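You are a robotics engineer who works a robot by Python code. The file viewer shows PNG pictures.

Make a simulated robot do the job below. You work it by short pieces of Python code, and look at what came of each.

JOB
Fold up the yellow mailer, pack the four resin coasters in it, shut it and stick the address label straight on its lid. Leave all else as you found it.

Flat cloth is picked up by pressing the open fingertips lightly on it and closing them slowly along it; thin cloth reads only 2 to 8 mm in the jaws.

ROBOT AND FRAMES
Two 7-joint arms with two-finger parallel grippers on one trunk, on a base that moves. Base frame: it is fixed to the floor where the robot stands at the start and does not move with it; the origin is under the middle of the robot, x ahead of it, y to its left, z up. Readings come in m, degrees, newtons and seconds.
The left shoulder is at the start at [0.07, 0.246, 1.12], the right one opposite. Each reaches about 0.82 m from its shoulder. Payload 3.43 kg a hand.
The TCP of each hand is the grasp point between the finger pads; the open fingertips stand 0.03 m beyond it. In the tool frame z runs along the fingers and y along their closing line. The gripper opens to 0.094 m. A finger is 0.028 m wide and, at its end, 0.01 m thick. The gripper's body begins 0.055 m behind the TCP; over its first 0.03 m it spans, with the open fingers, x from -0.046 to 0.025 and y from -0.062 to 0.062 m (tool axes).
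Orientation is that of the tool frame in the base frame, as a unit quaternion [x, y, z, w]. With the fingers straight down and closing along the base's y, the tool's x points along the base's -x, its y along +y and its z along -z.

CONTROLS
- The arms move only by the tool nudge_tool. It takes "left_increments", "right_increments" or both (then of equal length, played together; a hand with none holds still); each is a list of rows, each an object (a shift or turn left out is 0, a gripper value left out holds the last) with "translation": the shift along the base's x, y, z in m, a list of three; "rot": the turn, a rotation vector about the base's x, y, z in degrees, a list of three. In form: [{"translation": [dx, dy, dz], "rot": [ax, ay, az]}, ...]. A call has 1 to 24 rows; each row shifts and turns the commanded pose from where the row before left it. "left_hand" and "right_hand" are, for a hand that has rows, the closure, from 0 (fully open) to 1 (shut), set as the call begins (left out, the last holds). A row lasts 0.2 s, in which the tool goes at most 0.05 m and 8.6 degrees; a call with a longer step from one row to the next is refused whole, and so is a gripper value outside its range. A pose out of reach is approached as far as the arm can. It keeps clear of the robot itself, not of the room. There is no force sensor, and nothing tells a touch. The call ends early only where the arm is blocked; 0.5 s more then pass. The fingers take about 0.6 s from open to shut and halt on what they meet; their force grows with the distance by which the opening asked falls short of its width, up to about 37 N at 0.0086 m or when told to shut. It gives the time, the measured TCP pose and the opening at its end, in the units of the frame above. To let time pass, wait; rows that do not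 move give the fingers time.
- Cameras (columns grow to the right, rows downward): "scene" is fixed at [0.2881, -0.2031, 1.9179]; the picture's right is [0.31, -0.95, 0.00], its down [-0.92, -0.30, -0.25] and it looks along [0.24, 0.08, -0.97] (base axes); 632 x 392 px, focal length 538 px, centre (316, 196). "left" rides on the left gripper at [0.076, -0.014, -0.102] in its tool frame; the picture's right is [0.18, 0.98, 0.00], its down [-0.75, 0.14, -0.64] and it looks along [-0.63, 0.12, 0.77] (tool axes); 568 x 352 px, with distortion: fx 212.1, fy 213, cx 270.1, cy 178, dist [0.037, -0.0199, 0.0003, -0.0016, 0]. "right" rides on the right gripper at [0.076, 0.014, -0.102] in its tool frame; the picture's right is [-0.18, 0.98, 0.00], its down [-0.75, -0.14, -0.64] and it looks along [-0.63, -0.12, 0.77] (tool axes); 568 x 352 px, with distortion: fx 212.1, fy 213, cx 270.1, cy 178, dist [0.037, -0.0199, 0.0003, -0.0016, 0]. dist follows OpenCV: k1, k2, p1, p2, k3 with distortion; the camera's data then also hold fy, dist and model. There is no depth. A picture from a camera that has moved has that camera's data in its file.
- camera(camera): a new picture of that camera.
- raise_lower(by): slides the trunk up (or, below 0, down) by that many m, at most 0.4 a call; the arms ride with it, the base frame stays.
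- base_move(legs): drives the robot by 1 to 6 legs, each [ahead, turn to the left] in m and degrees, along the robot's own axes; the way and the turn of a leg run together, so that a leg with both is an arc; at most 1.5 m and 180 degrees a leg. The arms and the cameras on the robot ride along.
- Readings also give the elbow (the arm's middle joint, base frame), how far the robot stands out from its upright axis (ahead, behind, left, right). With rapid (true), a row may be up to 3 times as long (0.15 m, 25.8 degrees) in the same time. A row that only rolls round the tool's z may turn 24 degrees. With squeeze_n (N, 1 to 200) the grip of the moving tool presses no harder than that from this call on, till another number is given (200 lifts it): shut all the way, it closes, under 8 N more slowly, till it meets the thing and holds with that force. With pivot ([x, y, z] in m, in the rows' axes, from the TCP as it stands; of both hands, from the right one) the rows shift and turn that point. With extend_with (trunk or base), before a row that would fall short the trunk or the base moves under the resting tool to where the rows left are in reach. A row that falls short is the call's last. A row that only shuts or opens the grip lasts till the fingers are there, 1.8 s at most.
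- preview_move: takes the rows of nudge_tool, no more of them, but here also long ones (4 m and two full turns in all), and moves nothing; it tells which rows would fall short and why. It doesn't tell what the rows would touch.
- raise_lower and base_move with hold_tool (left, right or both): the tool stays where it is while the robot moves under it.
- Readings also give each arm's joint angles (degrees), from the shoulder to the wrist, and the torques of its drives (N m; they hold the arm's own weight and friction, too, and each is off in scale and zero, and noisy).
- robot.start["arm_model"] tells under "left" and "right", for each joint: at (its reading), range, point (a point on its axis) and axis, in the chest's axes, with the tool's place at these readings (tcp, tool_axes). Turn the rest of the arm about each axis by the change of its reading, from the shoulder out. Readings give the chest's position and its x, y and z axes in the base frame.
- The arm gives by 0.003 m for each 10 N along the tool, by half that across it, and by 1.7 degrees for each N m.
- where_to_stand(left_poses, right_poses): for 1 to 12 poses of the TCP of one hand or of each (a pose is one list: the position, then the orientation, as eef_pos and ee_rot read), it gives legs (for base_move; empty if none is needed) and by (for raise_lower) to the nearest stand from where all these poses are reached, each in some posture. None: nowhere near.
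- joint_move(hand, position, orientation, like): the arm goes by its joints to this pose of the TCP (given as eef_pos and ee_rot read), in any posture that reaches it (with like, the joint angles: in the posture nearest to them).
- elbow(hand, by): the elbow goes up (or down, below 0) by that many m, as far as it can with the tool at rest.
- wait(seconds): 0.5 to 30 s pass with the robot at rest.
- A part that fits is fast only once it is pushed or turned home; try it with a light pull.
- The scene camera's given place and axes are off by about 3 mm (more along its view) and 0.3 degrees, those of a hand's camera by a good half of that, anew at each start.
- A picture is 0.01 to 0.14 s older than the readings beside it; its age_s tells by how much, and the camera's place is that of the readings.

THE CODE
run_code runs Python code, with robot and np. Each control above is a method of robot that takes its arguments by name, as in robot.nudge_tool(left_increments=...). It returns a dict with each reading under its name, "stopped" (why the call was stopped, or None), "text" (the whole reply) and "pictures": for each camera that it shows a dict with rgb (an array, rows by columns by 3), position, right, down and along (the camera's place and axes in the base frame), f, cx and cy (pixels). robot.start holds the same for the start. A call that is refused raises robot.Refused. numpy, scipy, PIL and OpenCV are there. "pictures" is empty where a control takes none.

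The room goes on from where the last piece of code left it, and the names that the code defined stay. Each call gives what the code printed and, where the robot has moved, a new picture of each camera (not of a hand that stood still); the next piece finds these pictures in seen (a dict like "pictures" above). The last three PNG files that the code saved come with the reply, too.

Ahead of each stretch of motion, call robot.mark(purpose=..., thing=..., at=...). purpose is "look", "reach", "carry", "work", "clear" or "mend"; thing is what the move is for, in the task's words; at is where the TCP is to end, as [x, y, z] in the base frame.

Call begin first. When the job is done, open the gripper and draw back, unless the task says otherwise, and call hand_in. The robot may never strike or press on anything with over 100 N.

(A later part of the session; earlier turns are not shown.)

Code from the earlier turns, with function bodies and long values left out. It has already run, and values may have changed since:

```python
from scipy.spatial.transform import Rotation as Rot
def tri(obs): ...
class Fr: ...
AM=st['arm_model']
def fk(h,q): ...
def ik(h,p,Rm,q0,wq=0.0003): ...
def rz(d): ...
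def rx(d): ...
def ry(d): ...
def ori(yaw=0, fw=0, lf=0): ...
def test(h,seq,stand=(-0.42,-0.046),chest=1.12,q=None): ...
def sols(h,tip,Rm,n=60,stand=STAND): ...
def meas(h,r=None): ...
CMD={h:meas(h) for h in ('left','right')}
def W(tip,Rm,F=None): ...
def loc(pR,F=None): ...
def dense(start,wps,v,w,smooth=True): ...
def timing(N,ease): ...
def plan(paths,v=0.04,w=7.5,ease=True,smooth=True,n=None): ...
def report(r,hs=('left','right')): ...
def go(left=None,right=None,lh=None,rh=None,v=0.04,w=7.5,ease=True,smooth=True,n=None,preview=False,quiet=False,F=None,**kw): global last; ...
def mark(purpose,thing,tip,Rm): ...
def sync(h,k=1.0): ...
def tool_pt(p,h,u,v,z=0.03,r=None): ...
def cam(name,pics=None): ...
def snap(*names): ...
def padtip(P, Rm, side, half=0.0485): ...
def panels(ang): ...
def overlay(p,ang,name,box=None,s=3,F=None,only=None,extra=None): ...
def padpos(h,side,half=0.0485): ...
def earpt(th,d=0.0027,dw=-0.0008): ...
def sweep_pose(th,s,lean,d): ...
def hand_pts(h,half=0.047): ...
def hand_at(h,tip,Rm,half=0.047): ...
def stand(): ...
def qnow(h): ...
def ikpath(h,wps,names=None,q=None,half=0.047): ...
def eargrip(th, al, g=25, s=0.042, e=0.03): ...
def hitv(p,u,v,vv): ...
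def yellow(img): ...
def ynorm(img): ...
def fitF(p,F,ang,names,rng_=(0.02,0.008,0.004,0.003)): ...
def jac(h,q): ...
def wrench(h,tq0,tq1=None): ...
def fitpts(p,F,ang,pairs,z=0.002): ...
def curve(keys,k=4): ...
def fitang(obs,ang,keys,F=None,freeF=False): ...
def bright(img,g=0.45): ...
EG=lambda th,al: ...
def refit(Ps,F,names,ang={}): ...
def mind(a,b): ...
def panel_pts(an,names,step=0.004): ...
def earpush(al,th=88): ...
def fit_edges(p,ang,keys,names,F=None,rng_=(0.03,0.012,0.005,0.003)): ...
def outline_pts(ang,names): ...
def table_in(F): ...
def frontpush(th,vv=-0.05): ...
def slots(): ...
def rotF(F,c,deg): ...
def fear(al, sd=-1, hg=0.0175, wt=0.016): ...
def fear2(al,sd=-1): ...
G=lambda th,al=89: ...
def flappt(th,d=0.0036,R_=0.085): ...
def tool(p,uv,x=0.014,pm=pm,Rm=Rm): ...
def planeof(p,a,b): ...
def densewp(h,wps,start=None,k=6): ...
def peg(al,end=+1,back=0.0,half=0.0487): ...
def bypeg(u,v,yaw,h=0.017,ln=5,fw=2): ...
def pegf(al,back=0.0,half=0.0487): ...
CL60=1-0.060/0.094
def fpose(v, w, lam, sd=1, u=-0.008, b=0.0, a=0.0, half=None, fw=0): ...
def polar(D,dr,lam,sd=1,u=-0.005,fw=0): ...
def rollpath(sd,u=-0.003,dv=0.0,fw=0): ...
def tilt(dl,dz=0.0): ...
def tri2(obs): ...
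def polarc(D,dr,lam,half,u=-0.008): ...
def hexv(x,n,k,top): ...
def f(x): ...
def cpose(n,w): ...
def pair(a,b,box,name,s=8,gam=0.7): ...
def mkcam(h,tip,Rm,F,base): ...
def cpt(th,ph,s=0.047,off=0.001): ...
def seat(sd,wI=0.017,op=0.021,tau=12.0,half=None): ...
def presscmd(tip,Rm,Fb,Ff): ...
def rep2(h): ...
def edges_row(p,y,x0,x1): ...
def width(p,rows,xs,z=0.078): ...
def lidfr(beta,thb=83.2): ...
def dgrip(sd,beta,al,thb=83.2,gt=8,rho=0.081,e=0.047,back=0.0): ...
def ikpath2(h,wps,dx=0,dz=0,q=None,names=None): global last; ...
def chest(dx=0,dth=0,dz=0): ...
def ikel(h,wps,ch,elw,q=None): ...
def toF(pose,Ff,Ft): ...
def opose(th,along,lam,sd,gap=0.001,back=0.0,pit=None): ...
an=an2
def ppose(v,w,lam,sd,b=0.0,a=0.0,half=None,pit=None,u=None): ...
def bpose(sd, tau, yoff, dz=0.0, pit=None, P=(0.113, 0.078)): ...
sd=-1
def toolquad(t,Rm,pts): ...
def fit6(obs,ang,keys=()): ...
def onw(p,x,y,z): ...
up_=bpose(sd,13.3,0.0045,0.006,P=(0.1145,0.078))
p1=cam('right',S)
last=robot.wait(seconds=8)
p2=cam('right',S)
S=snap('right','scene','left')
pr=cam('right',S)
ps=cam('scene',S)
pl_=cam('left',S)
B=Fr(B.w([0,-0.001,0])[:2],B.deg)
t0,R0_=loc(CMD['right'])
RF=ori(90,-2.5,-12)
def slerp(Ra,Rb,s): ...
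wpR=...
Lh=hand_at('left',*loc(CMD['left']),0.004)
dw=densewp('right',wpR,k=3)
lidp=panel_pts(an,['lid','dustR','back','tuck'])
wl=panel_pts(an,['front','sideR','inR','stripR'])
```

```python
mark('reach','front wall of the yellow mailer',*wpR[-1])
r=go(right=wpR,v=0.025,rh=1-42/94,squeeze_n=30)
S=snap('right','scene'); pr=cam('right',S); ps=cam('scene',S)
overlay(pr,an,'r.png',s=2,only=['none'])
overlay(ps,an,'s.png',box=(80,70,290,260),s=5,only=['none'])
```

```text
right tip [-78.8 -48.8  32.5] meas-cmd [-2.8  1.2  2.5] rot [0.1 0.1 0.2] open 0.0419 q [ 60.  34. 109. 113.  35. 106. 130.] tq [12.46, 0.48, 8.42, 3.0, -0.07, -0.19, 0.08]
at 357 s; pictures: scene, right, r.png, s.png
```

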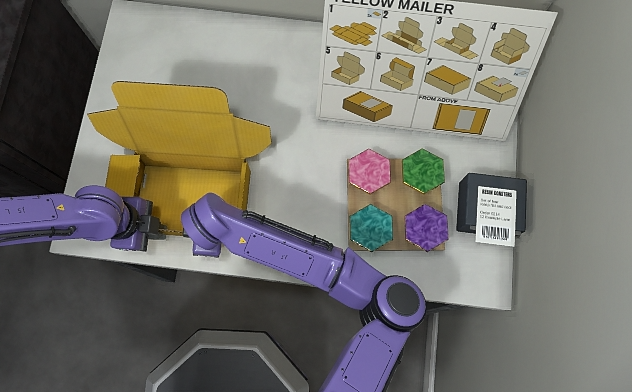

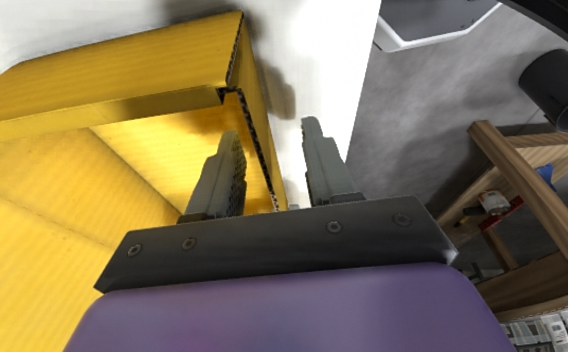

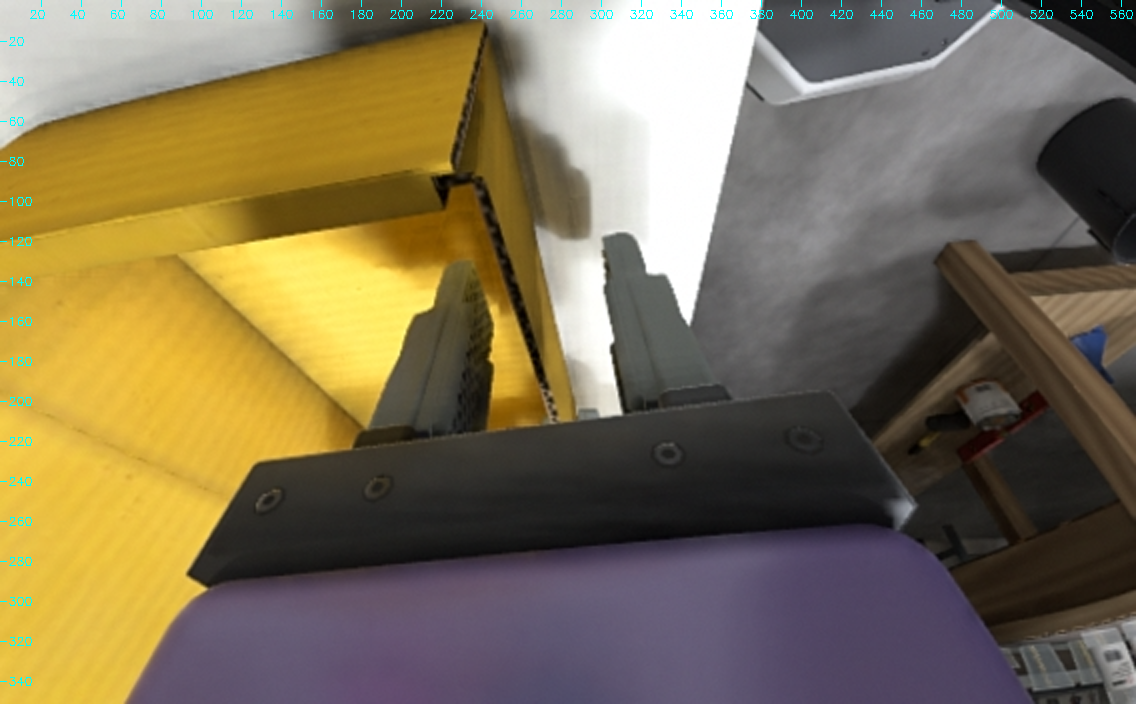

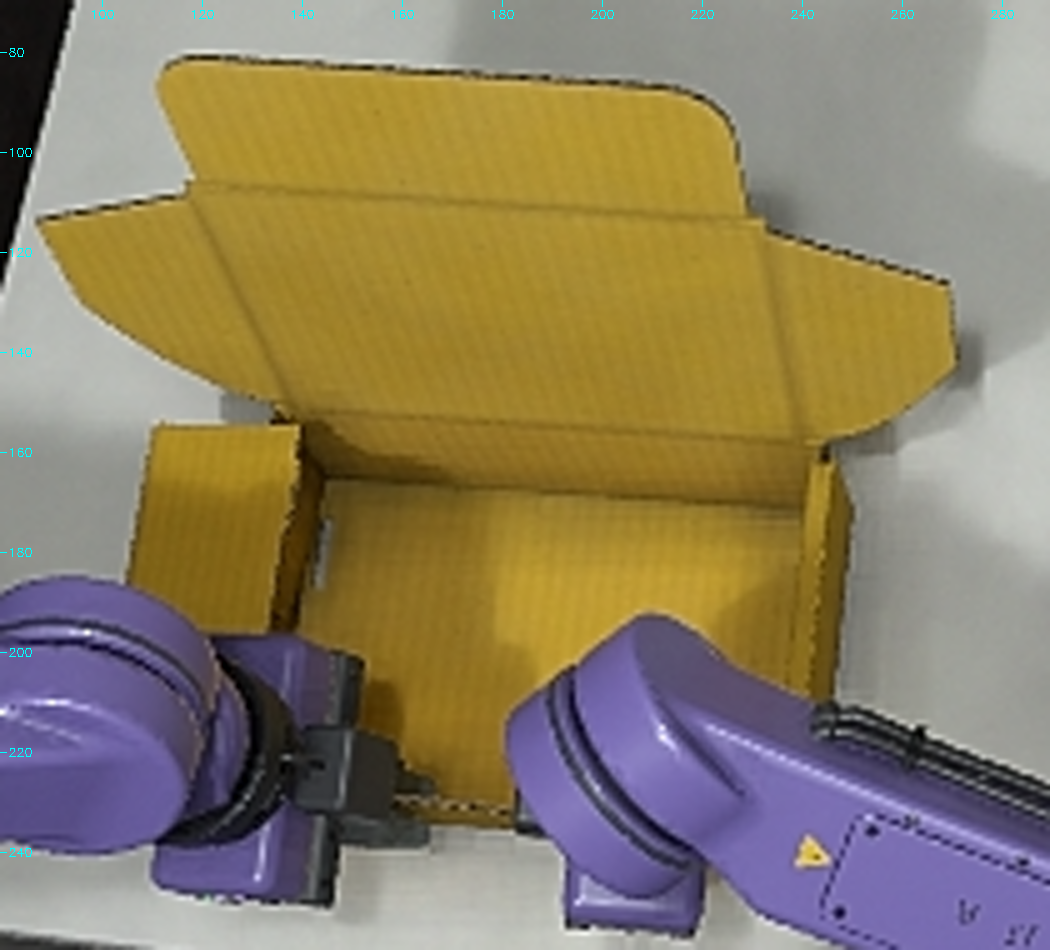

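```python
mark('work','front wall of the yellow mailer',*wpR[-1])
r=go(right=[(np.array([-0.0755,-0.05,0.03]),RF)],n=1,rh=1.0,squeeze_n=30)
report(last); rep2('left'); rep2('right')
print(np.array(AM['left']['range']).T, np.array(AM['right']['range']).T)
sd=1
def side_wp(sd,th0):
    return [opose(th0,0.064,48,sd,gap=0.008,back=0.035)]+[opose(*a,sd) for a in [(th0,0.064,48),(62,0.064,44),(74,0.062,36),(84,0.059,27),(90,0.056,20)]]+[ppose(0.059,0.0585,16,sd),ppose(0.0585,0.040,10,sd),ppose(0.066,0.029,2,sd),bpose(sd,13.3,0.0045,0.006)]
wA=side_wp(1,48.8)
Mv=np.diag([1,-1,1.]); My=np.diag([1,-1,1.])
wB=[(t*[1,-1,1],Mv@Rm@My) for t,Rm in side_wp(-1,48.8)]
lidp=panel_pts(an,['lid','dustL','back','tuck'])
t0,R0_=loc(CMD['left'])
for nm,wq in (('A',wA),('B',wB)):
    print(nm); ikpath('left',[(t0+[0,0,0.09],slerp(R0_,wq[0][1],0.25)),(t0+[0.03,0.06,0.1],slerp(R0_,wq[0][1],0.5)),(t0+[0.03,0.1,0.1],slerp(R0_,wq[0][1],0.75))]+wq,half=0.03)
    print('lid',[round(float(mind(lidp,hand_at('left',t,Rm,0.03))),3) for t,Rm in wq])
```

```text
right tip [-77.  -49.8  31.6] meas-cmd [-1.5  0.2  1.6] rot [ 0.  -0.  -0.1] open 0.007 q [ 60.  34. 109. 113.  35. 106. 130.] tq [12.17, -0.02, 7.69, 3.73, 0.4, 0.25, 0.02]
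left tip [-76.4  49.   30.3] meas-cmd [-1.4 -1.3  0.8] rot [-0.1 -0.2 -0.1] open 0.0072 q [125.  23.  40. 115. -54. -42. -14.] tq [12.7, 1.03, 6.6, -3.56, -0.2, 0.1, -0.03]
right tip [-77.  -49.8  31.6] meas-cmd [-1.5  0.2  1.6] rot [ 0.  -0.  -0.1] open 0.007 q [ 60.  34. 109. 113.  35. 106. 130.] tq [12.17, -0.02, 7.69, 3.73, 0.4, 0.25, 0.02]
force [-10.  -9.   3.] moment [-0.05 -0.12 -0.06] block edge [-81.8  22.9 127.8]
force [-10.   2.   5.] moment [ 0.03 -0.01 -0.06] block edge [-81.2 -23.6 129.1]
[[ -66.  -23. -147.    2. -164. -164. -172.]
 [ 170.  147.  147.  144.  164.  164.  172.]] [[ -66.  -23. -147.    2. -164. -164. -172.]
 [ 170.  147.  147.  144.  164.  164.  172.]]
A
0 [128.  27.  47. 105. -22. -68.  -8.] err 0.0 elbow [-0.23  0.34  0.47] wrist [-0.036  0.104  0.329] low [-0.042  0.074  0.107]
1 [123.  31.  44.  89.  -3. -88.  -2.] err 0.0 elbow [-0.22  0.36  0.44] wrist [0.037 0.184 0.32 ] low [-0.024  0.141  0.109]
2 [ 118.   34.   40.   80.   13. -101.   11.] err 0.0 elbow [-0.22  0.37  0.42] wrist [0.065 0.253 0.29 ] low [-0.019  0.167  0.101]
3 [ 108.   35.   38.   70.   27. -109.   23.] err 0.0 elbow [-0.21  0.38  0.38] wrist [0.078 0.313 0.219] low [-0.03   0.196  0.06 ]
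4 [ 106.   32.   39.   71.   25. -104.   21.] err 0.0 elbow [-0.2   0.36  0.37] wrist [0.078 0.281 0.2  ] low [-0.03   0.165  0.042]
5 [ 109.   30.   38.   73.   24. -101.   24.] err 0.0 elbow [-0.2   0.35  0.38] wrist [0.078 0.258 0.217] low [-0.03   0.154  0.051]
6 [112.  25.  36.  74.  21. -98.  29.] err 0.0 elbow [-0.19  0.33  0.4 ] wrist [0.078 0.222 0.234] low [-0.03   0.142  0.055]
7 [114.  19.  34.  74.  18. -96.  36.] err 0.0 elbow [-0.19  0.3   0.41] wrist [0.078 0.183 0.245] low [-0.03   0.132  0.056]
8 [115.  14.  33.  74.  17. -96.  41.] err 0.0 elbow [-0.18  0.28  0.42] wrist [0.078 0.154 0.248] low [-0.03   0.126  0.054]
9 [114.  11.  31.  72.  15. -95.  42.] err 0.0 elbow [-0.18  0.27  0.41] wrist [0.078 0.142 0.234] low [-0.03   0.128  0.039]
10 [113.   7.  30.  71.  14. -95.  46.] err 0.0 elbow [-0.17  0.25  0.41] wrist [0.078 0.123 0.224] low [-0.03   0.129  0.028]
11 [113.   3.  27.  69.  13. -97.  51.] err 0.0 elbow [-0.17  0.23  0.41] wrist [0.078 0.104 0.22 ] low [-0.03   0.138  0.026]
12 [ 112.   -5.   22.   66.   12. -103.   62.] err 0.0 elbow [-0.17  0.19  0.41] wrist [0.078 0.078 0.213] low [-0.03   0.083  0.017]
lid [0.051, 0.037, 0.033, 0.019, 0.006, 0.005, 0.002, 0.002, 0.001, 0.002]
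B
0 [139.  31.  42. 126. -64. -43. -20.] err 0.0 elbow [-0.27  0.36  0.5 ] wrist [-0.131  0.106  0.325] low [-0.107  0.074  0.105]
1 [141.  49.  35. 131. -84. -38. -41.] err 0.0 elbow [-0.31  0.43  0.46] wrist [-0.137  0.186  0.314] low [-0.065  0.141  0.107]
2 [144.  71.  26. 136. -95. -32. -71.] err 0.0 elbow [-0.37  0.49  0.39] wrist [-0.159  0.255  0.286] low [-0.071  0.166  0.1  ]
3 [ 135.   49.   14.  113. -128.   16.  -77.] err 0.0 elbow [-0.3   0.44  0.44] wrist [-0.078  0.313  0.219] low [0.03  0.196 0.06 ]
4 [ 124.   53.   28.  113. -124.    6.  -80.] err 0.0 elbow [-0.29  0.45  0.4 ] wrist [-0.078  0.281  0.2  ] low [0.03  0.165 0.042]
5 [ 125.   51.   30.  115. -122.   -1.  -77.] err 0.0 elbow [-0.28  0.44  0.41] wrist [-0.078  0.258  0.217] low [0.03  0.154 0.051]
6 [ 125.   47.   34.  116. -121.  -13.  -72.] err 0.0 elbow [-0.27  0.42  0.42] wrist [-0.078  0.222  0.234] low [0.03  0.142 0.055]
7 [ 126.   39.   35.  117. -117.  -23.  -68.] err 0.0 elbow [-0.25  0.39  0.44] wrist [-0.078  0.183  0.245] low [0.03  0.132 0.056]
8 [ 127.   32.   35.  116. -114.  -29.  -66.] err 0.0 elbow [-0.24  0.37  0.46] wrist [-0.078  0.154  0.248] low [0.03  0.126 0.054]
9 [ 125.   29.   35.  115. -115.  -32.  -63.] err 0.0 elbow [-0.22  0.35  0.45] wrist [-0.078  0.142  0.234] low [0.03  0.128 0.039]
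10 [ 124.   24.   35.  113. -112.  -37.  -62.] err 0.0 elbow [-0.21  0.33  0.45] wrist [-0.078  0.123  0.224] low [0.03  0.129 0.028]
11 [ 124.   18.   34.  112. -107.  -43.  -63.] err 0.0 elbow [-0.21  0.3   0.46] wrist [-0.078  0.104  0.22 ] low [0.03  0.138 0.026]
12 [125.   9.  32. 109. -96. -54. -67.] err 0.0 elbow [-0.2   0.26  0.47] wrist [-0.078  0.078  0.213] low [0.03  0.083 0.017]
lid [0.035, 0.03, 0.032, 0.031, 0.028, 0.025, 0.023, 0.023, 0.022, 0.022]
at 359 s; pictures: scene, right
```

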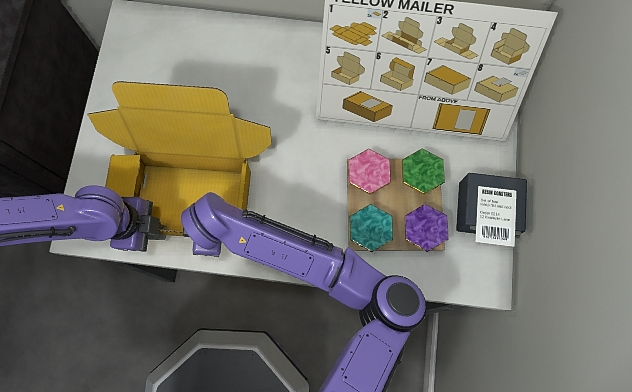

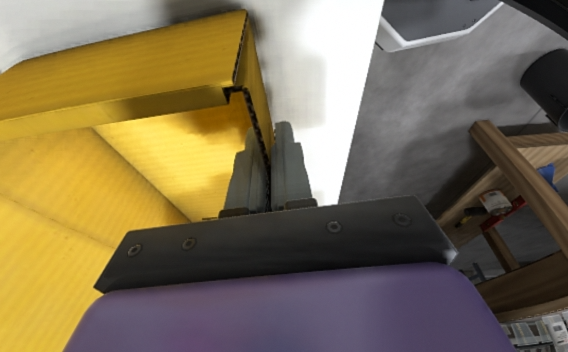

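```python
def mir(p): return (np.array(p[0])*[1,-1,1],Mv@p[1]@My)
preL=wB[0]
wpL=[(t0+[0,0.004,0.035],R0_),(t0+[0.002,0.010,0.085],slerp(R0_,preL[1],0.05)),(np.array([-0.035,0.105,0.135]),slerp(R0_,preL[1],0.4)),(np.array([0.02,0.165,0.128]),slerp(R0_,preL[1],0.8)),preL]
print((preL[0]*1000).round(1))
dw=densewp('left',wpL,k=3)
fl=panel_pts(an,['sideL','inL','stripL']); fr_=panel_pts(an,['front'])
Rh=hand_at('right',*loc(CMD['right']),0.004)
print('flap',[round(float(mind(fl,hand_at('left',t,Rm,0.03))),3) for t,Rm in dw])
print('front',[round(float(mind(fr_,hand_at('left',t,Rm,0.03))),3) for t,Rm in dw])
print('lid',[round(float(mind(lidp,hand_at('left',t,Rm,0.03))),3) for t,Rm in dw])
print('right',[round(float(mind(Rh,hand_at('left',t,Rm,0.03))),3) for t,Rm in dw+wB])
def prev(**hw):
    rows={}
    for h,wps in hw.items():
        cur=CMD[h]; rr=[]
        for t,Rm in wps:
            p,Rw=W(t,Rm); rr.append({'translation':[float(x) for x in p-cur[0]],'rot':[float(x) for x in np.degrees(Rot.from_matrix(Rw@cur[1].T).as_rotvec())]}); cur=(p,Rw)
        rows[h+'_increments']=rr
    r=robot.preview_move(**rows); print(r['text'])
prev(left=wpL+wB[1:])
for ew in (0.3,0.38): 
    print(ew); ikel('left',wpL+wB[1:],chest(),ew)
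```

```text
[ 42.  175.4  95.3]
flap [0.021, 0.02, 0.022, 0.024, 0.026, 0.034, 0.028, 0.028, 0.031, 0.032, 0.034, 0.037, 0.031, 0.026, 0.026]
front [0.029, 0.028, 0.028, 0.026, 0.03, 0.04, 0.037, 0.036, 0.042, 0.048, 0.073, 0.104, 0.112, 0.114, 0.111]
lid [0.104, 0.106, 0.106, 0.109, 0.113, 0.116, 0.107, 0.098, 0.091, 0.078, 0.066, 0.055, 0.049, 0.042, 0.035]
right [0.048, 0.052, 0.055, 0.062, 0.068, 0.068, 0.078, 0.09, 0.104, 0.122, 0.141, 0.161, 0.164, 0.168, 0.172, 0.172, 0.145, 0.13, 0.111, 0.091, 0.073, 0.068, 0.064, 0.062, 0.05]
every row is in reach
0.3
0 [ 85.  44.  88. 116. -68. -89.   6.] err 0.0 elbow [-0.23  0.4   0.3 ]
1 [ 83.  46.  98. 118. -64. -98.   7.] err 0.0 elbow [-0.23  0.41  0.3 ]
2 [ 81.  59. 101. 126. -80. -83. -28.] err 0.0 elbow [-0.28  0.46  0.3 ]
3 [ 76.  74.  97. 121. -86. -46. -90.] err 0.0 elbow [-0.35  0.49  0.3 ]
4 [  79.   74.   85.  113.  -70.  -27. -136.] err 0.0 elbow [-0.35  0.49  0.3 ]
5 [  83.   69.   77.  113.  -82.  -21. -125.] err 0.0 elbow [-0.33  0.48  0.3 ]
6 [  83.   67.   80.  115.  -94.  -27. -111.] err 0.0 elbow [-0.32  0.48  0.3 ]
7 [  84.   63.   82.  116. -103.  -39.  -97.] err 0.0 elbow [-0.3   0.47  0.3 ]
8 [  84.   57.   83.  117. -107.  -52.  -88.] err 0.0 elbow [-0.27  0.45  0.3 ]
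9 [  85.   52.   83.  116. -108.  -61.  -84.] err 0.0 elbow [-0.25  0.43  0.3 ]
10 [  85.   49.   80.  115. -110.  -64.  -82.] err 0.0 elbow [-0.25  0.43  0.3 ]
11 [  86.   45.   78.  113. -111.  -69.  -79.] err 0.0 elbow [-0.23  0.41  0.3 ]
12 [  86.   42.   77.  112. -109.  -78.  -77.] err 0.0 elbow [-0.22  0.4   0.3 ]
13 [  87.   37.   76.  109. -105.  -95.  -75.] err 0.0 elbow [-0.2   0.38  0.3 ]
0.38
0 [107.  40.  65. 116. -63. -70.  -1.] err 0.0 elbow [-0.22  0.39  0.38]
1 [107.  44.  73. 118. -60. -79.  -1.] err 0.0 elbow [-0.23  0.41  0.38]
2 [113.  58.  67. 126. -78. -65. -32.] err 0.0 elbow [-0.29  0.45  0.38]
3 [126.  68.  43. 121. -82. -29. -93.] err 0.0 elbow [-0.34  0.48  0.38]
4 [ 122.   65.   35.  113.  -34.  -12. -169.] err 0.0 elbow [-0.33  0.48  0.37]
5 [ 118.   59.   37.  113.  -32.   -4. -172.] err 0.0 elbow [-0.3   0.46  0.38]
6 [ 126.   50.   29.  115.  -28.    1. -172.] err 0.0 elbow [-0.28  0.44  0.42]
7 [ 133.   35.   21.  116.  -21.    7. -172.] err 0.0 elbow [-0.26  0.38  0.47]
8 [ 138.   18.   18.  117.  -12.   10. -172.] err 0.0 elbow [-0.24  0.31  0.51]
9 [ 140.    6.   16.  116.   -5.   10. -172.] err 0.0 elbow [-0.24  0.25  0.53]
10 [ 139.    0.   15.  115.   -3.   12. -172.] err 0.0 elbow [-0.24  0.22  0.52]
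11 [ 138.   -9.   13.  113.    3.   11. -172.] err 0.0 elbow [-0.24  0.17  0.52]
12 [ 140.  -23.    9.  112.   -5.    8. -154.] err 0.0 elbow [-0.25  0.11  0.51]
13 [139. -23.  13. 109. -89. -18. -64.] err 0.0 elbow [-0.25  0.11  0.5 ]
at 359 s; pictures: scene
```

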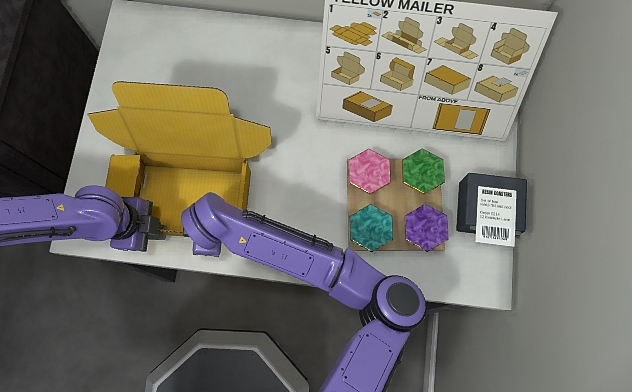

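```python
mark('reach','left side wall of the yellow mailer',*preL)
r=go(left=[(t0,R0_)],n=1,lh=1-45/94,quiet=True)
r=go(left=wpL,v=0.03,lh=CL60)
S=snap('right','scene','left'); pr=cam('right',S); ps=cam('scene',S); pl_=cam('left',S)
overlay(pl_,an,'l.png',box=(120,40,420,240),s=3,only=['back','backL','inL','sideL','stripL','dustL'])
overlay(ps,an,'s.png',box=(80,70,290,260),s=5,extra=slots())
rep2('right')
```

```text
left tip [ 40.8 172.7  96.5] meas-cmd [-1.2 -2.7  1.2] rot [-0.2 -0.1 -0. ] open 0.0602 q [ 109.   70.   52.  114.  -59.  -18. -145.] tq [11.49, -2.44, 9.23, 0.66, -0.07, 0.5, -0.05]
force [-13.   3.   6.] moment [ 0.02 -0.11 -0.01] block edge [-82.  -23.5 129.2]
at 363 s; pictures: scene, left, l.png, s.png
```

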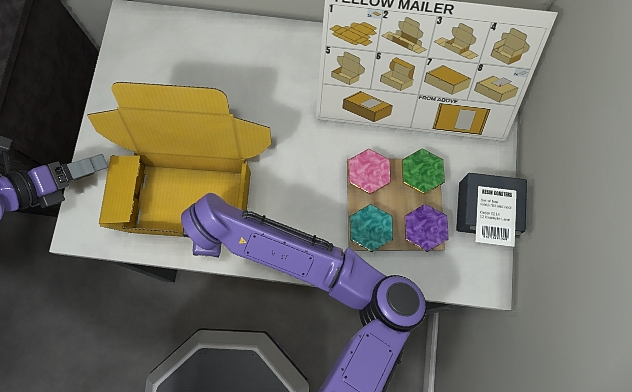

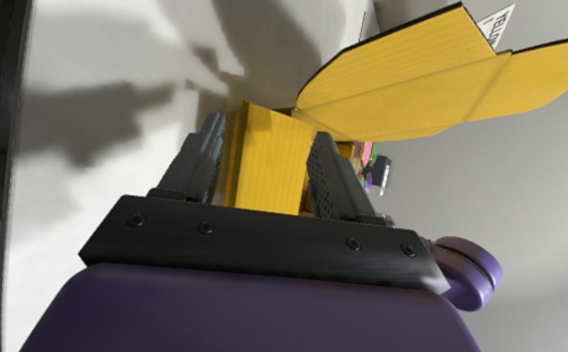

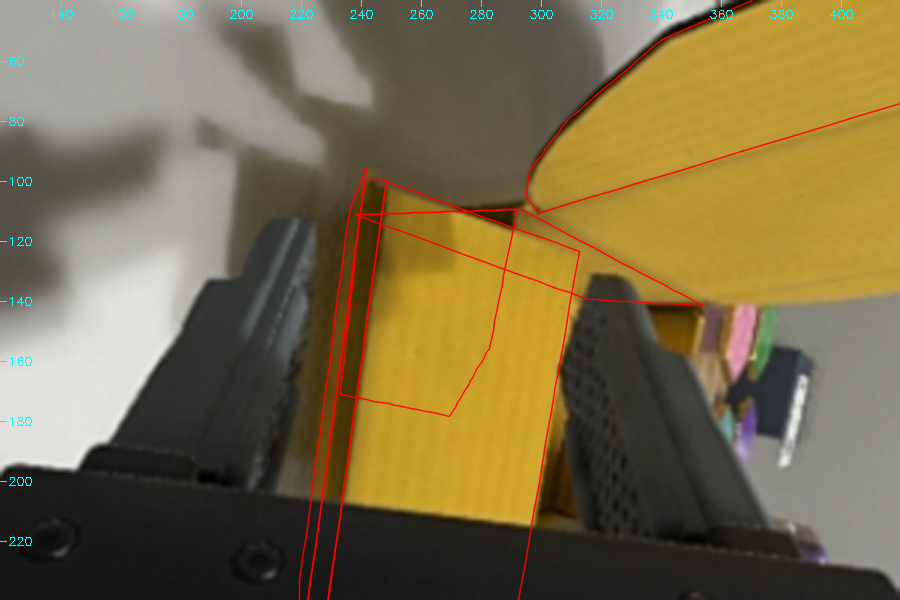

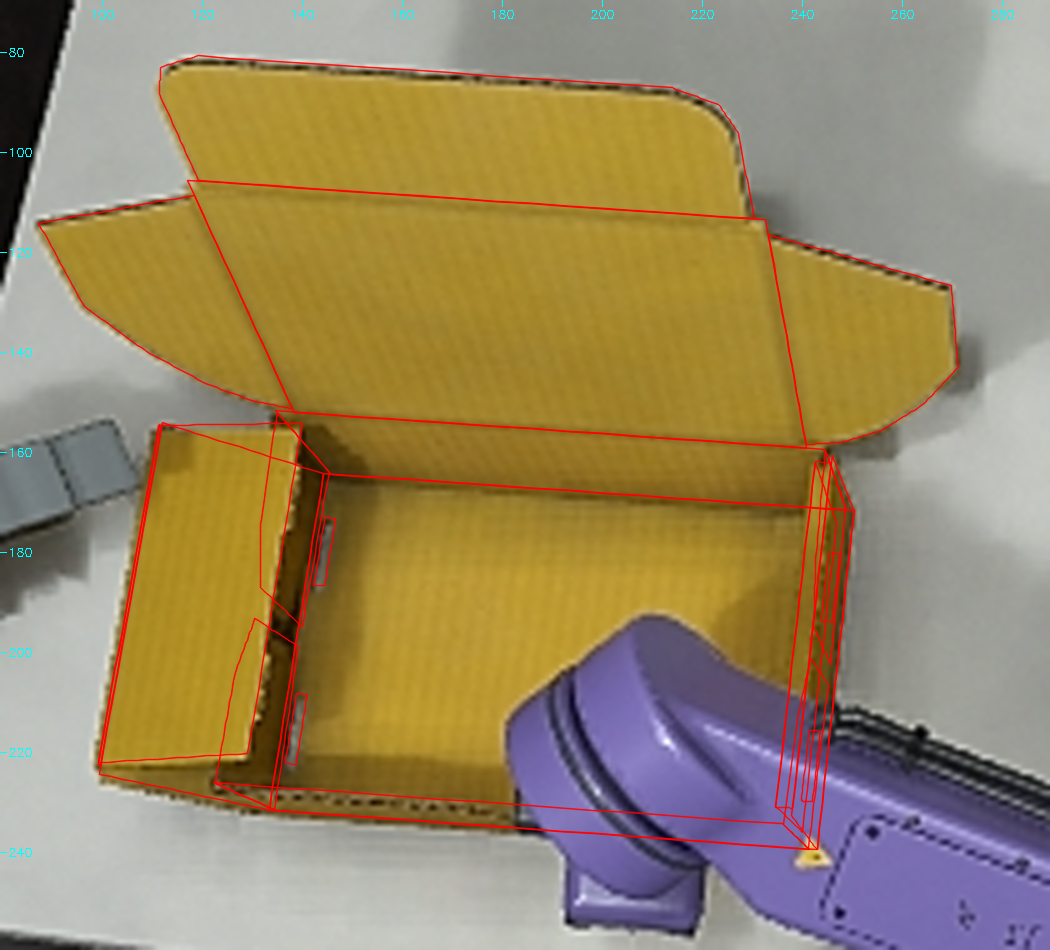

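```python
prev(left=wB[1:])
mark('mend','left side wall of the yellow mailer',*wB[-1])
r=go(left=wB[1:],v=0.012,w=4.0)
rep2('left'); rep2('right')
S=snap('left','scene'); pl_=cam('left',S); ps=cam('scene',S)
a=dict(an); a.update(sideL=90,inL=163)
overlay(pl_,a,'l.png',box=(160,20,568,230),s=3,only=['back','backL','inL','stripL','sideL','base','lid'],extra=slots())
overlay(ps,a,'s.png',box=(80,70,290,260),s=5,extra=slots())
overlay(pl_,a,'l2.png',box=(200,30,340,220),s=5,only=['none'])
width(pl_,[80,100,120],(240,300))
```

```text
every row is in reach
left tip [ 40.3 120.2  36.1] meas-cmd [-1.7  0.   2.2] rot [-0.1  0.  -0.3] open 0.0601 q [119.  19.  41. 110. -98. -65. -68.] tq [14.3, 0.23, 5.87, -2.5, -0.5, -0.78, -0.09]
force [-7.  3.  7.] moment [-0.09  0.03 -0.17] block edge [-47.3 109.2  85.3]
force [-12.   1.   5.] moment [ 0.07 -0.08  0.18] block edge [-82.  -23.9 129.1]
  row 80 [268.4 281.9 287.6] [117.3, 110.5, 107.8]
  row 100 [] []
  row 120 [263.3 276.7] [116.9, 110.1]
at 368 s; pictures: scene, left, l.png, s.png, l2.png
```

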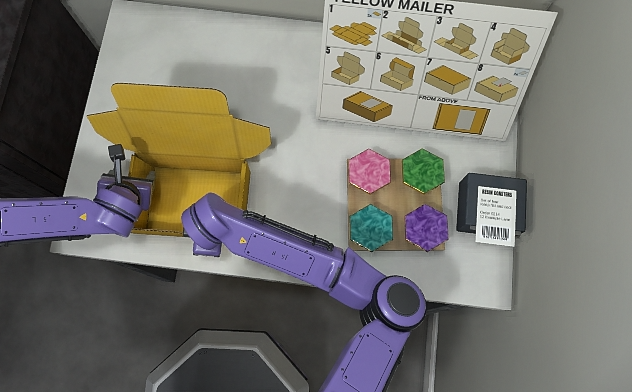

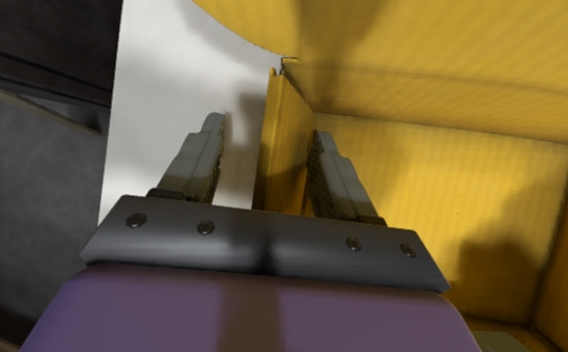

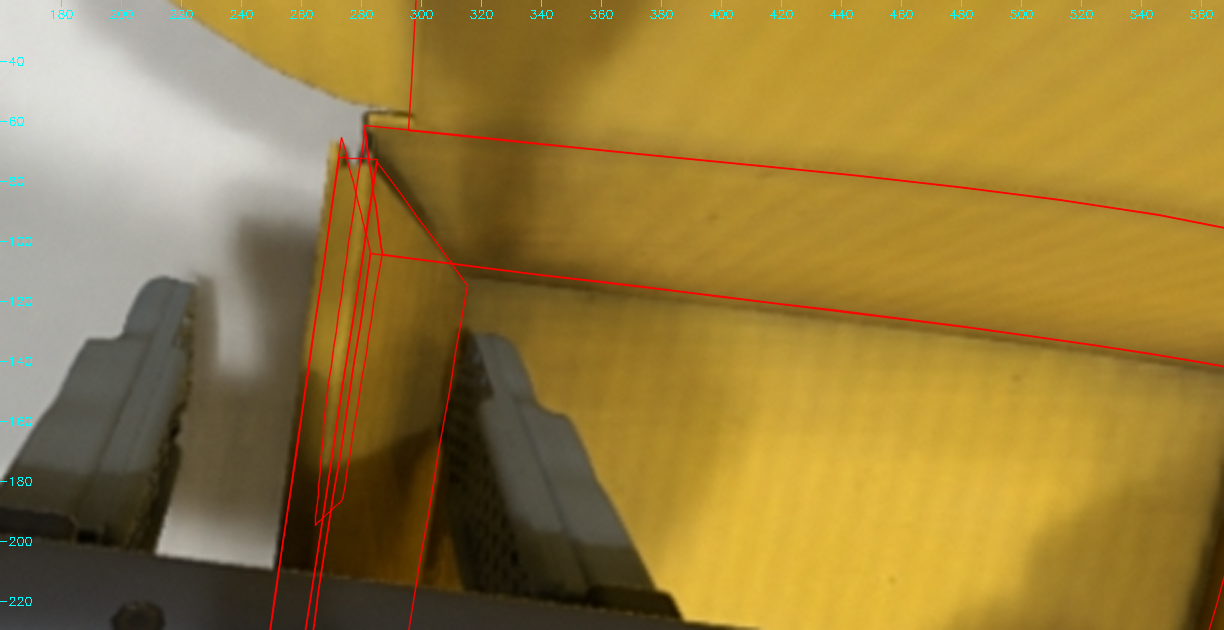

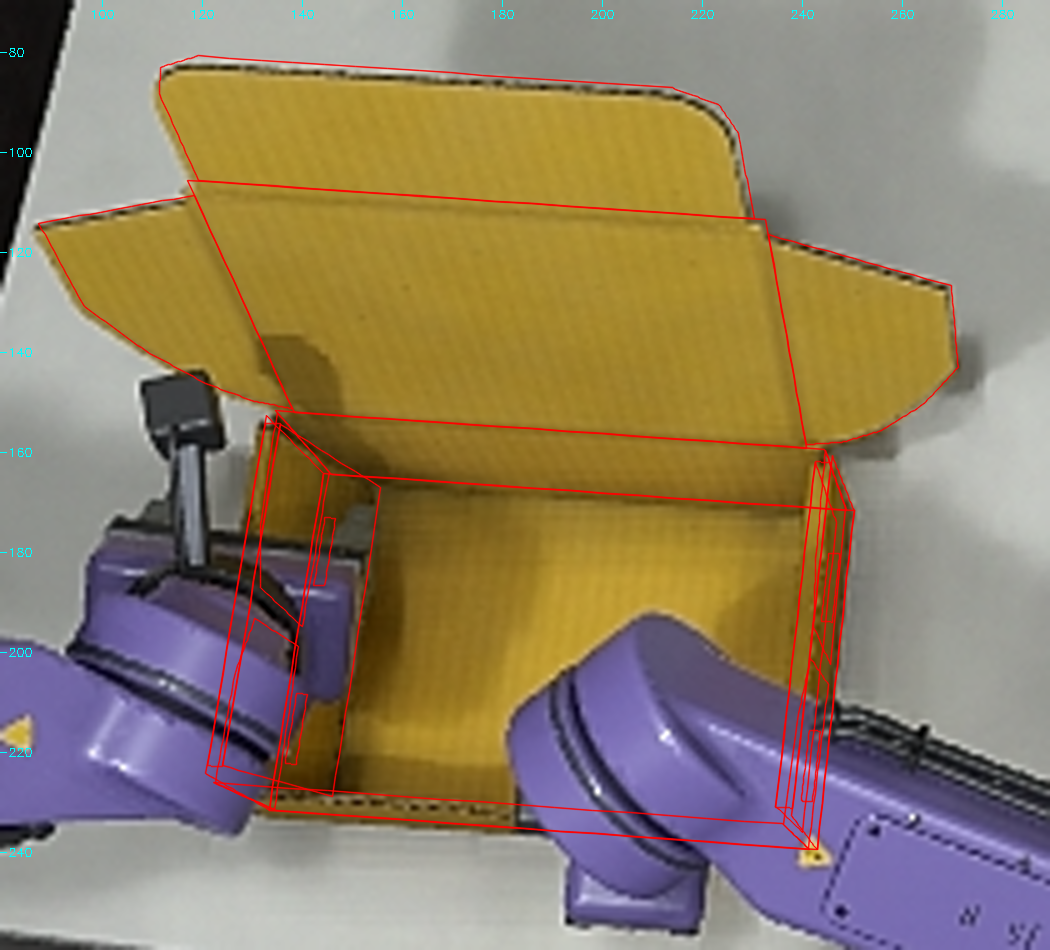

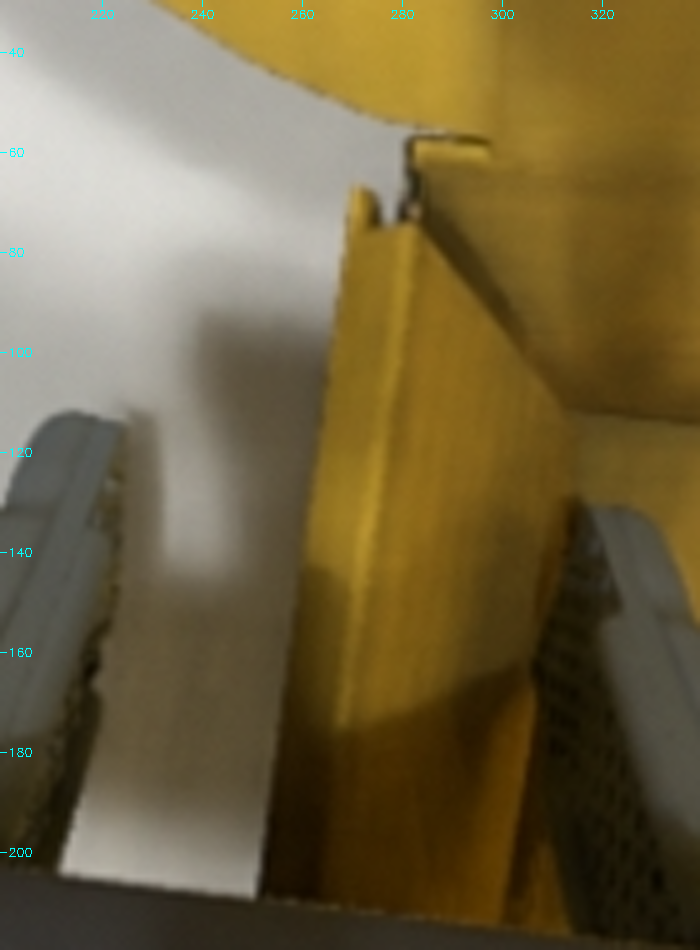

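```python
tgtL=mir(bpose(-1,13.3,0.0045,0.001,P=(0.1135,0.078)))
c=presscmd(*tgtL,34,6)
mark('work','left side wall of the yellow mailer',*tgtL)
r=go(left=[c],n=7)
rep2('left')
p0=pl_
S=snap('left'); pl_=cam('left',S)
width(pl_,[80,100,120],(240,300))
last=robot.wait(seconds=25)
rep2('left')
S=snap('left'); p1=cam('left',S)
width(p1,[80,100,120],(240,300))
pair(pl_,p1,(225,35,335,215),'l.png',s=5)
```

```text
left tip [ 42.6 119.   28.6] meas-cmd [-3.8 -2.8  8.4] rot [-0.   2.  -0.1] open 0.0601 q [ 117.   18.   40.  109. -101.  -66.  -65.] tq [5.33, -1.1, 2.08, 0.02, 0.22, 0.5, 0.15]
force [ -2. -12.  35.] moment [-0.01  1.18 -0.05] block edge [-46.8 107.3  74.3]
  row 80 [265.4 284.5 288.4] [115.7, 106.9, 105.1]
  row 100 [262.9] [115.5]
  row 120 [260.2] [115.3]
force [ -5. -17.  25.] moment [-0.04  1.34 -0.12] block edge [-46.6 106.9  72.6]
  row 80 [264.4 283.7 287.8] [117.5, 108.7, 106.9]
  row 100 [261.7] [117.4]
  row 120 [258.9] [117.3]
at 395 s; pictures: scene, left, l.png
```

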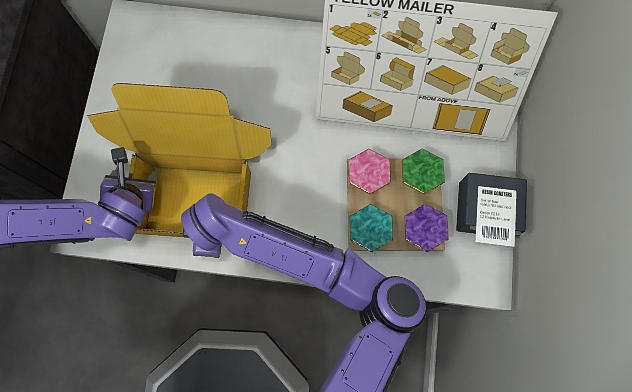

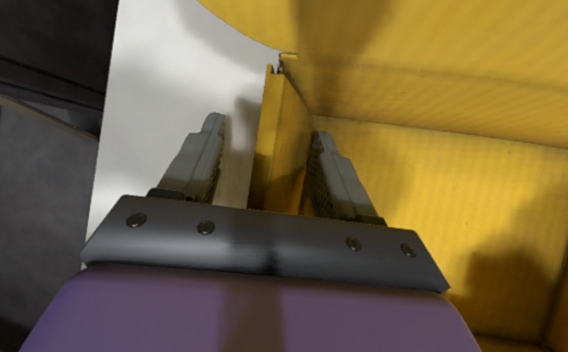

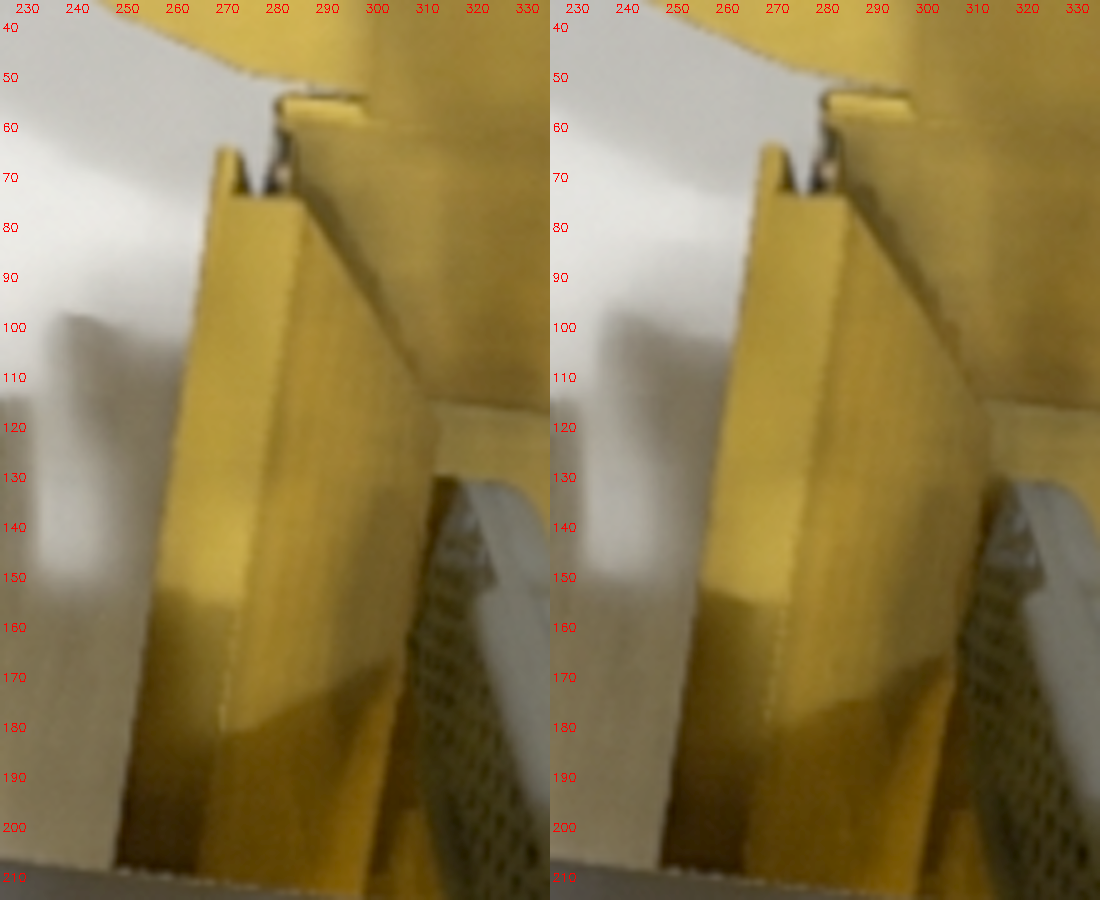

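```python
c=presscmd(*tgtL,40,6)
r=go(left=[c],n=8,lh=1.0,squeeze_n=20)
rep2('left')
S=snap('left'); pl_=cam('left',S)
width(pl_,[80,100,120],(240,300))
pair(p1,pl_,(225,35,335,215),'l.png',s=5)
```

```text
left tip [ 42.6 116.2  28.4] meas-cmd [-4.4 -5.8  9.5] rot [-1.5  2.7  0.5] open 0.0293 q [ 118.   18.   40.  110. -101.  -65.  -64.] tq [6.08, 1.22, -2.12, -1.04, -0.3, -1.18, -0.5]
force [ -0. -29.  40.] moment [-0.89  1.59  0.3 ] block edge [-46.6 104.6  74.4]
  row 80 [258.8 276.6 284.3] [118.8, 110.6, 107.0]
  row 100 [256.6 273.5] [118.4, 110.5]
  row 120 [253.7 270.5] [118.3, 110.3]
at 398 s; pictures: scene, left, l.png
```

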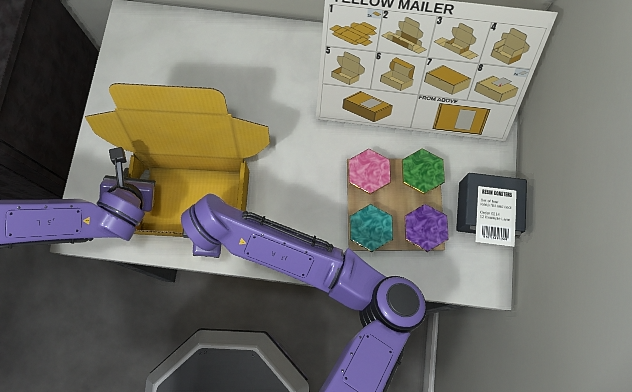

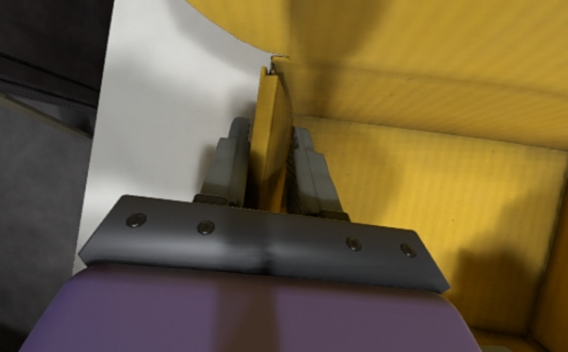

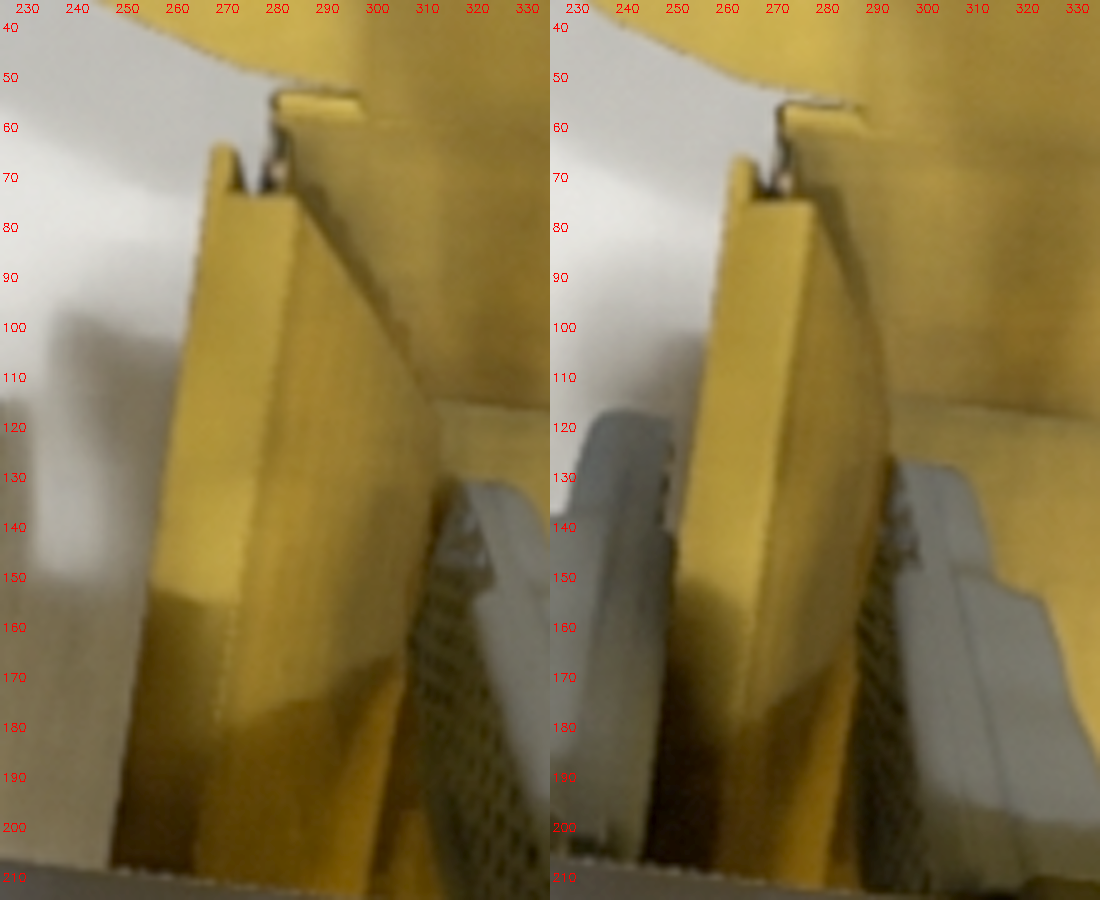

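```python
c=presscmd(*tgtL,26,3)
r=go(left=[c],n=6,lh=1.0,squeeze_n=26)
rep2('left'); rep2('right')
p1=pl_
S=snap('left','scene'); pl_=cam('left',S); ps=cam('scene',S)
width(pl_,[80,100,120],(240,300))
pair(p1,pl_,(225,35,335,215),'l.png',s=5)
```

```text
left tip [ 42.4 118.4  29. ] meas-cmd [-2.9 -3.1  6.4] rot [-1.3  1.3  0.8] open 0.022 q [ 117.   19.   41.  110. -101.  -66.  -65.] tq [7.55, -1.5, 3.24, -0.5, -0.47, -0.32, -0.57]
force [ -1. -14.  27.] moment [-0.76  0.78  0.48] block edge [-46.6 106.3  75.5]
force [-19.  16.   5.] moment [ 0.05 -0.19  0.26] block edge [-83.2 -21.5 128.5]
  row 80 [267.5 286. ] [118.1, 109.4]
  row 100 [264.6 282.5] [118.0, 109.5]
  row 120 [262.1 279.3 287.5] [117.6, 109.4, 105.5]
at 400 s; pictures: scene, left, l.png
```

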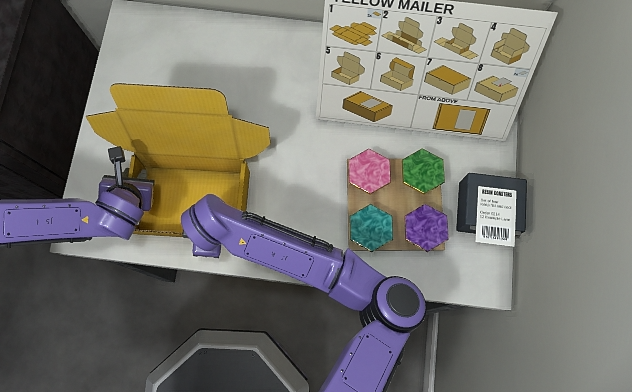

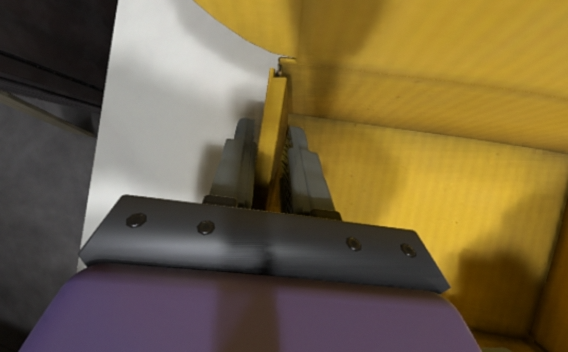

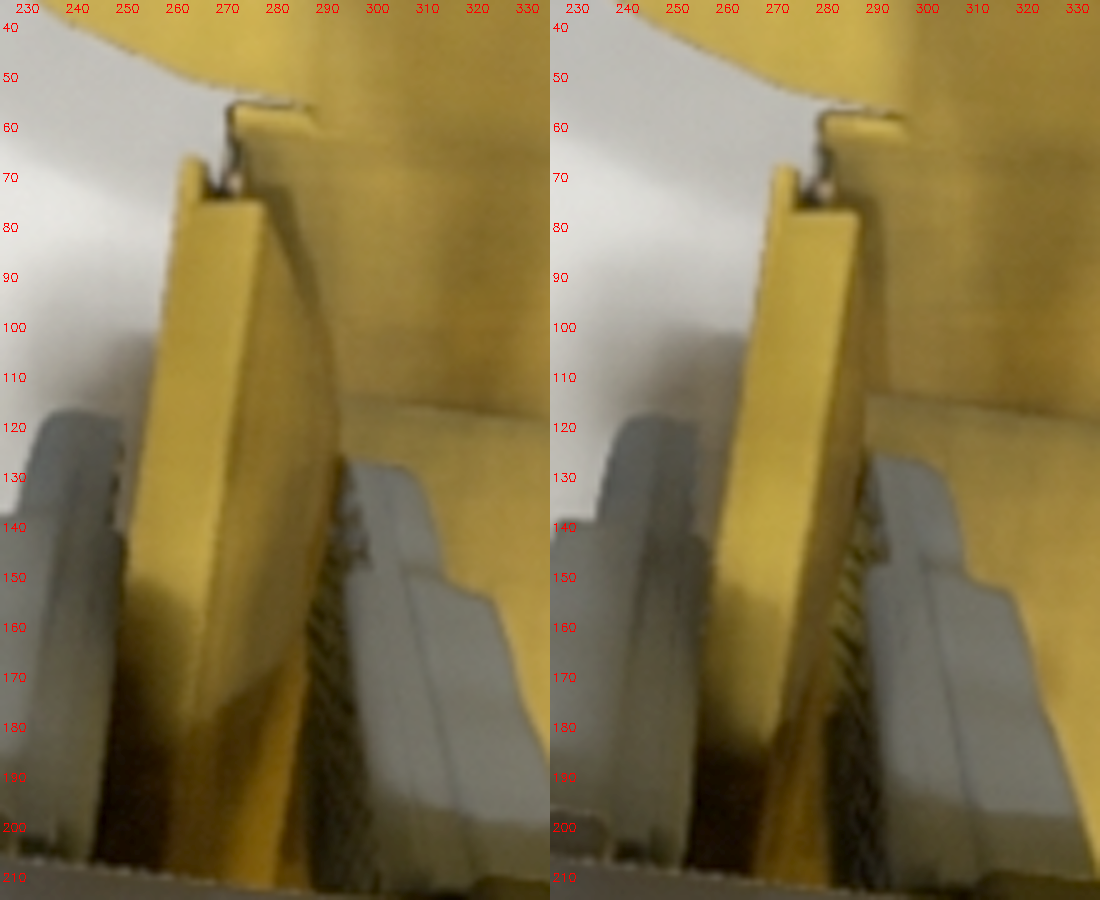

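```python
c=presscmd(*tgtL,42,8)
r=go(left=[c],n=5)
rep2('left')
last=robot.wait(seconds=10)
S=snap('left'); p1=cam('left',S)
width(p1,[80,100,120],(240,300))
r=go(left=[c],n=4,lh=1-32/94)
rep2('left')
S=snap('left'); pl_=cam('left',S)
width(pl_,[80,100,120],(240,300))
pair(p1,pl_,(245,45,315,215),'l.png',s=6)
```

```text
left tip [ 42.6 118.1  29.1] meas-cmd [-4.9 -4.  11.2] rot [-1.5  2.9  0.5] open 0.0219 q [ 117.   19.   41.  110. -102.  -65.  -64.] tq [3.1, -3.31, 0.38, 1.91, 0.08, 0.42, -0.28]
force [ -0. -16.  48.] moment [-0.9   1.73  0.3 ] block edge [-46.7 106.5  75.1]
  row 80 [267.4 286.2] [116.6, 107.7]
  row 100 [264.4 282.6] [116.5, 107.9]
  row 120 [262.1 279.5 287.5] [116.1, 107.8, 104.0]
left tip [ 44.  118.6  27.8] meas-cmd [-3.5 -3.5  9.8] rot [-0.3  2.4 -0.2] open 0.0318 q [ 117.   18.   40.  110. -102.  -66.  -64.] tq [4.4, -1.65, 0.72, 0.69, 0.37, 0.45, 0.14]
force [  4. -15.  43.] moment [-0.16  1.4  -0.11] block edge [-45.9 107.2  72.7]
  row 80 [265.2 284.3 288.5] [116.7, 107.8, 105.9]
  row 100 [262.3 281.2] [116.7, 107.8]
  row 120 [259.8 278.1 288.5] [116.4, 107.8, 102.9]
at 412 s; pictures: scene, left, l.png
```

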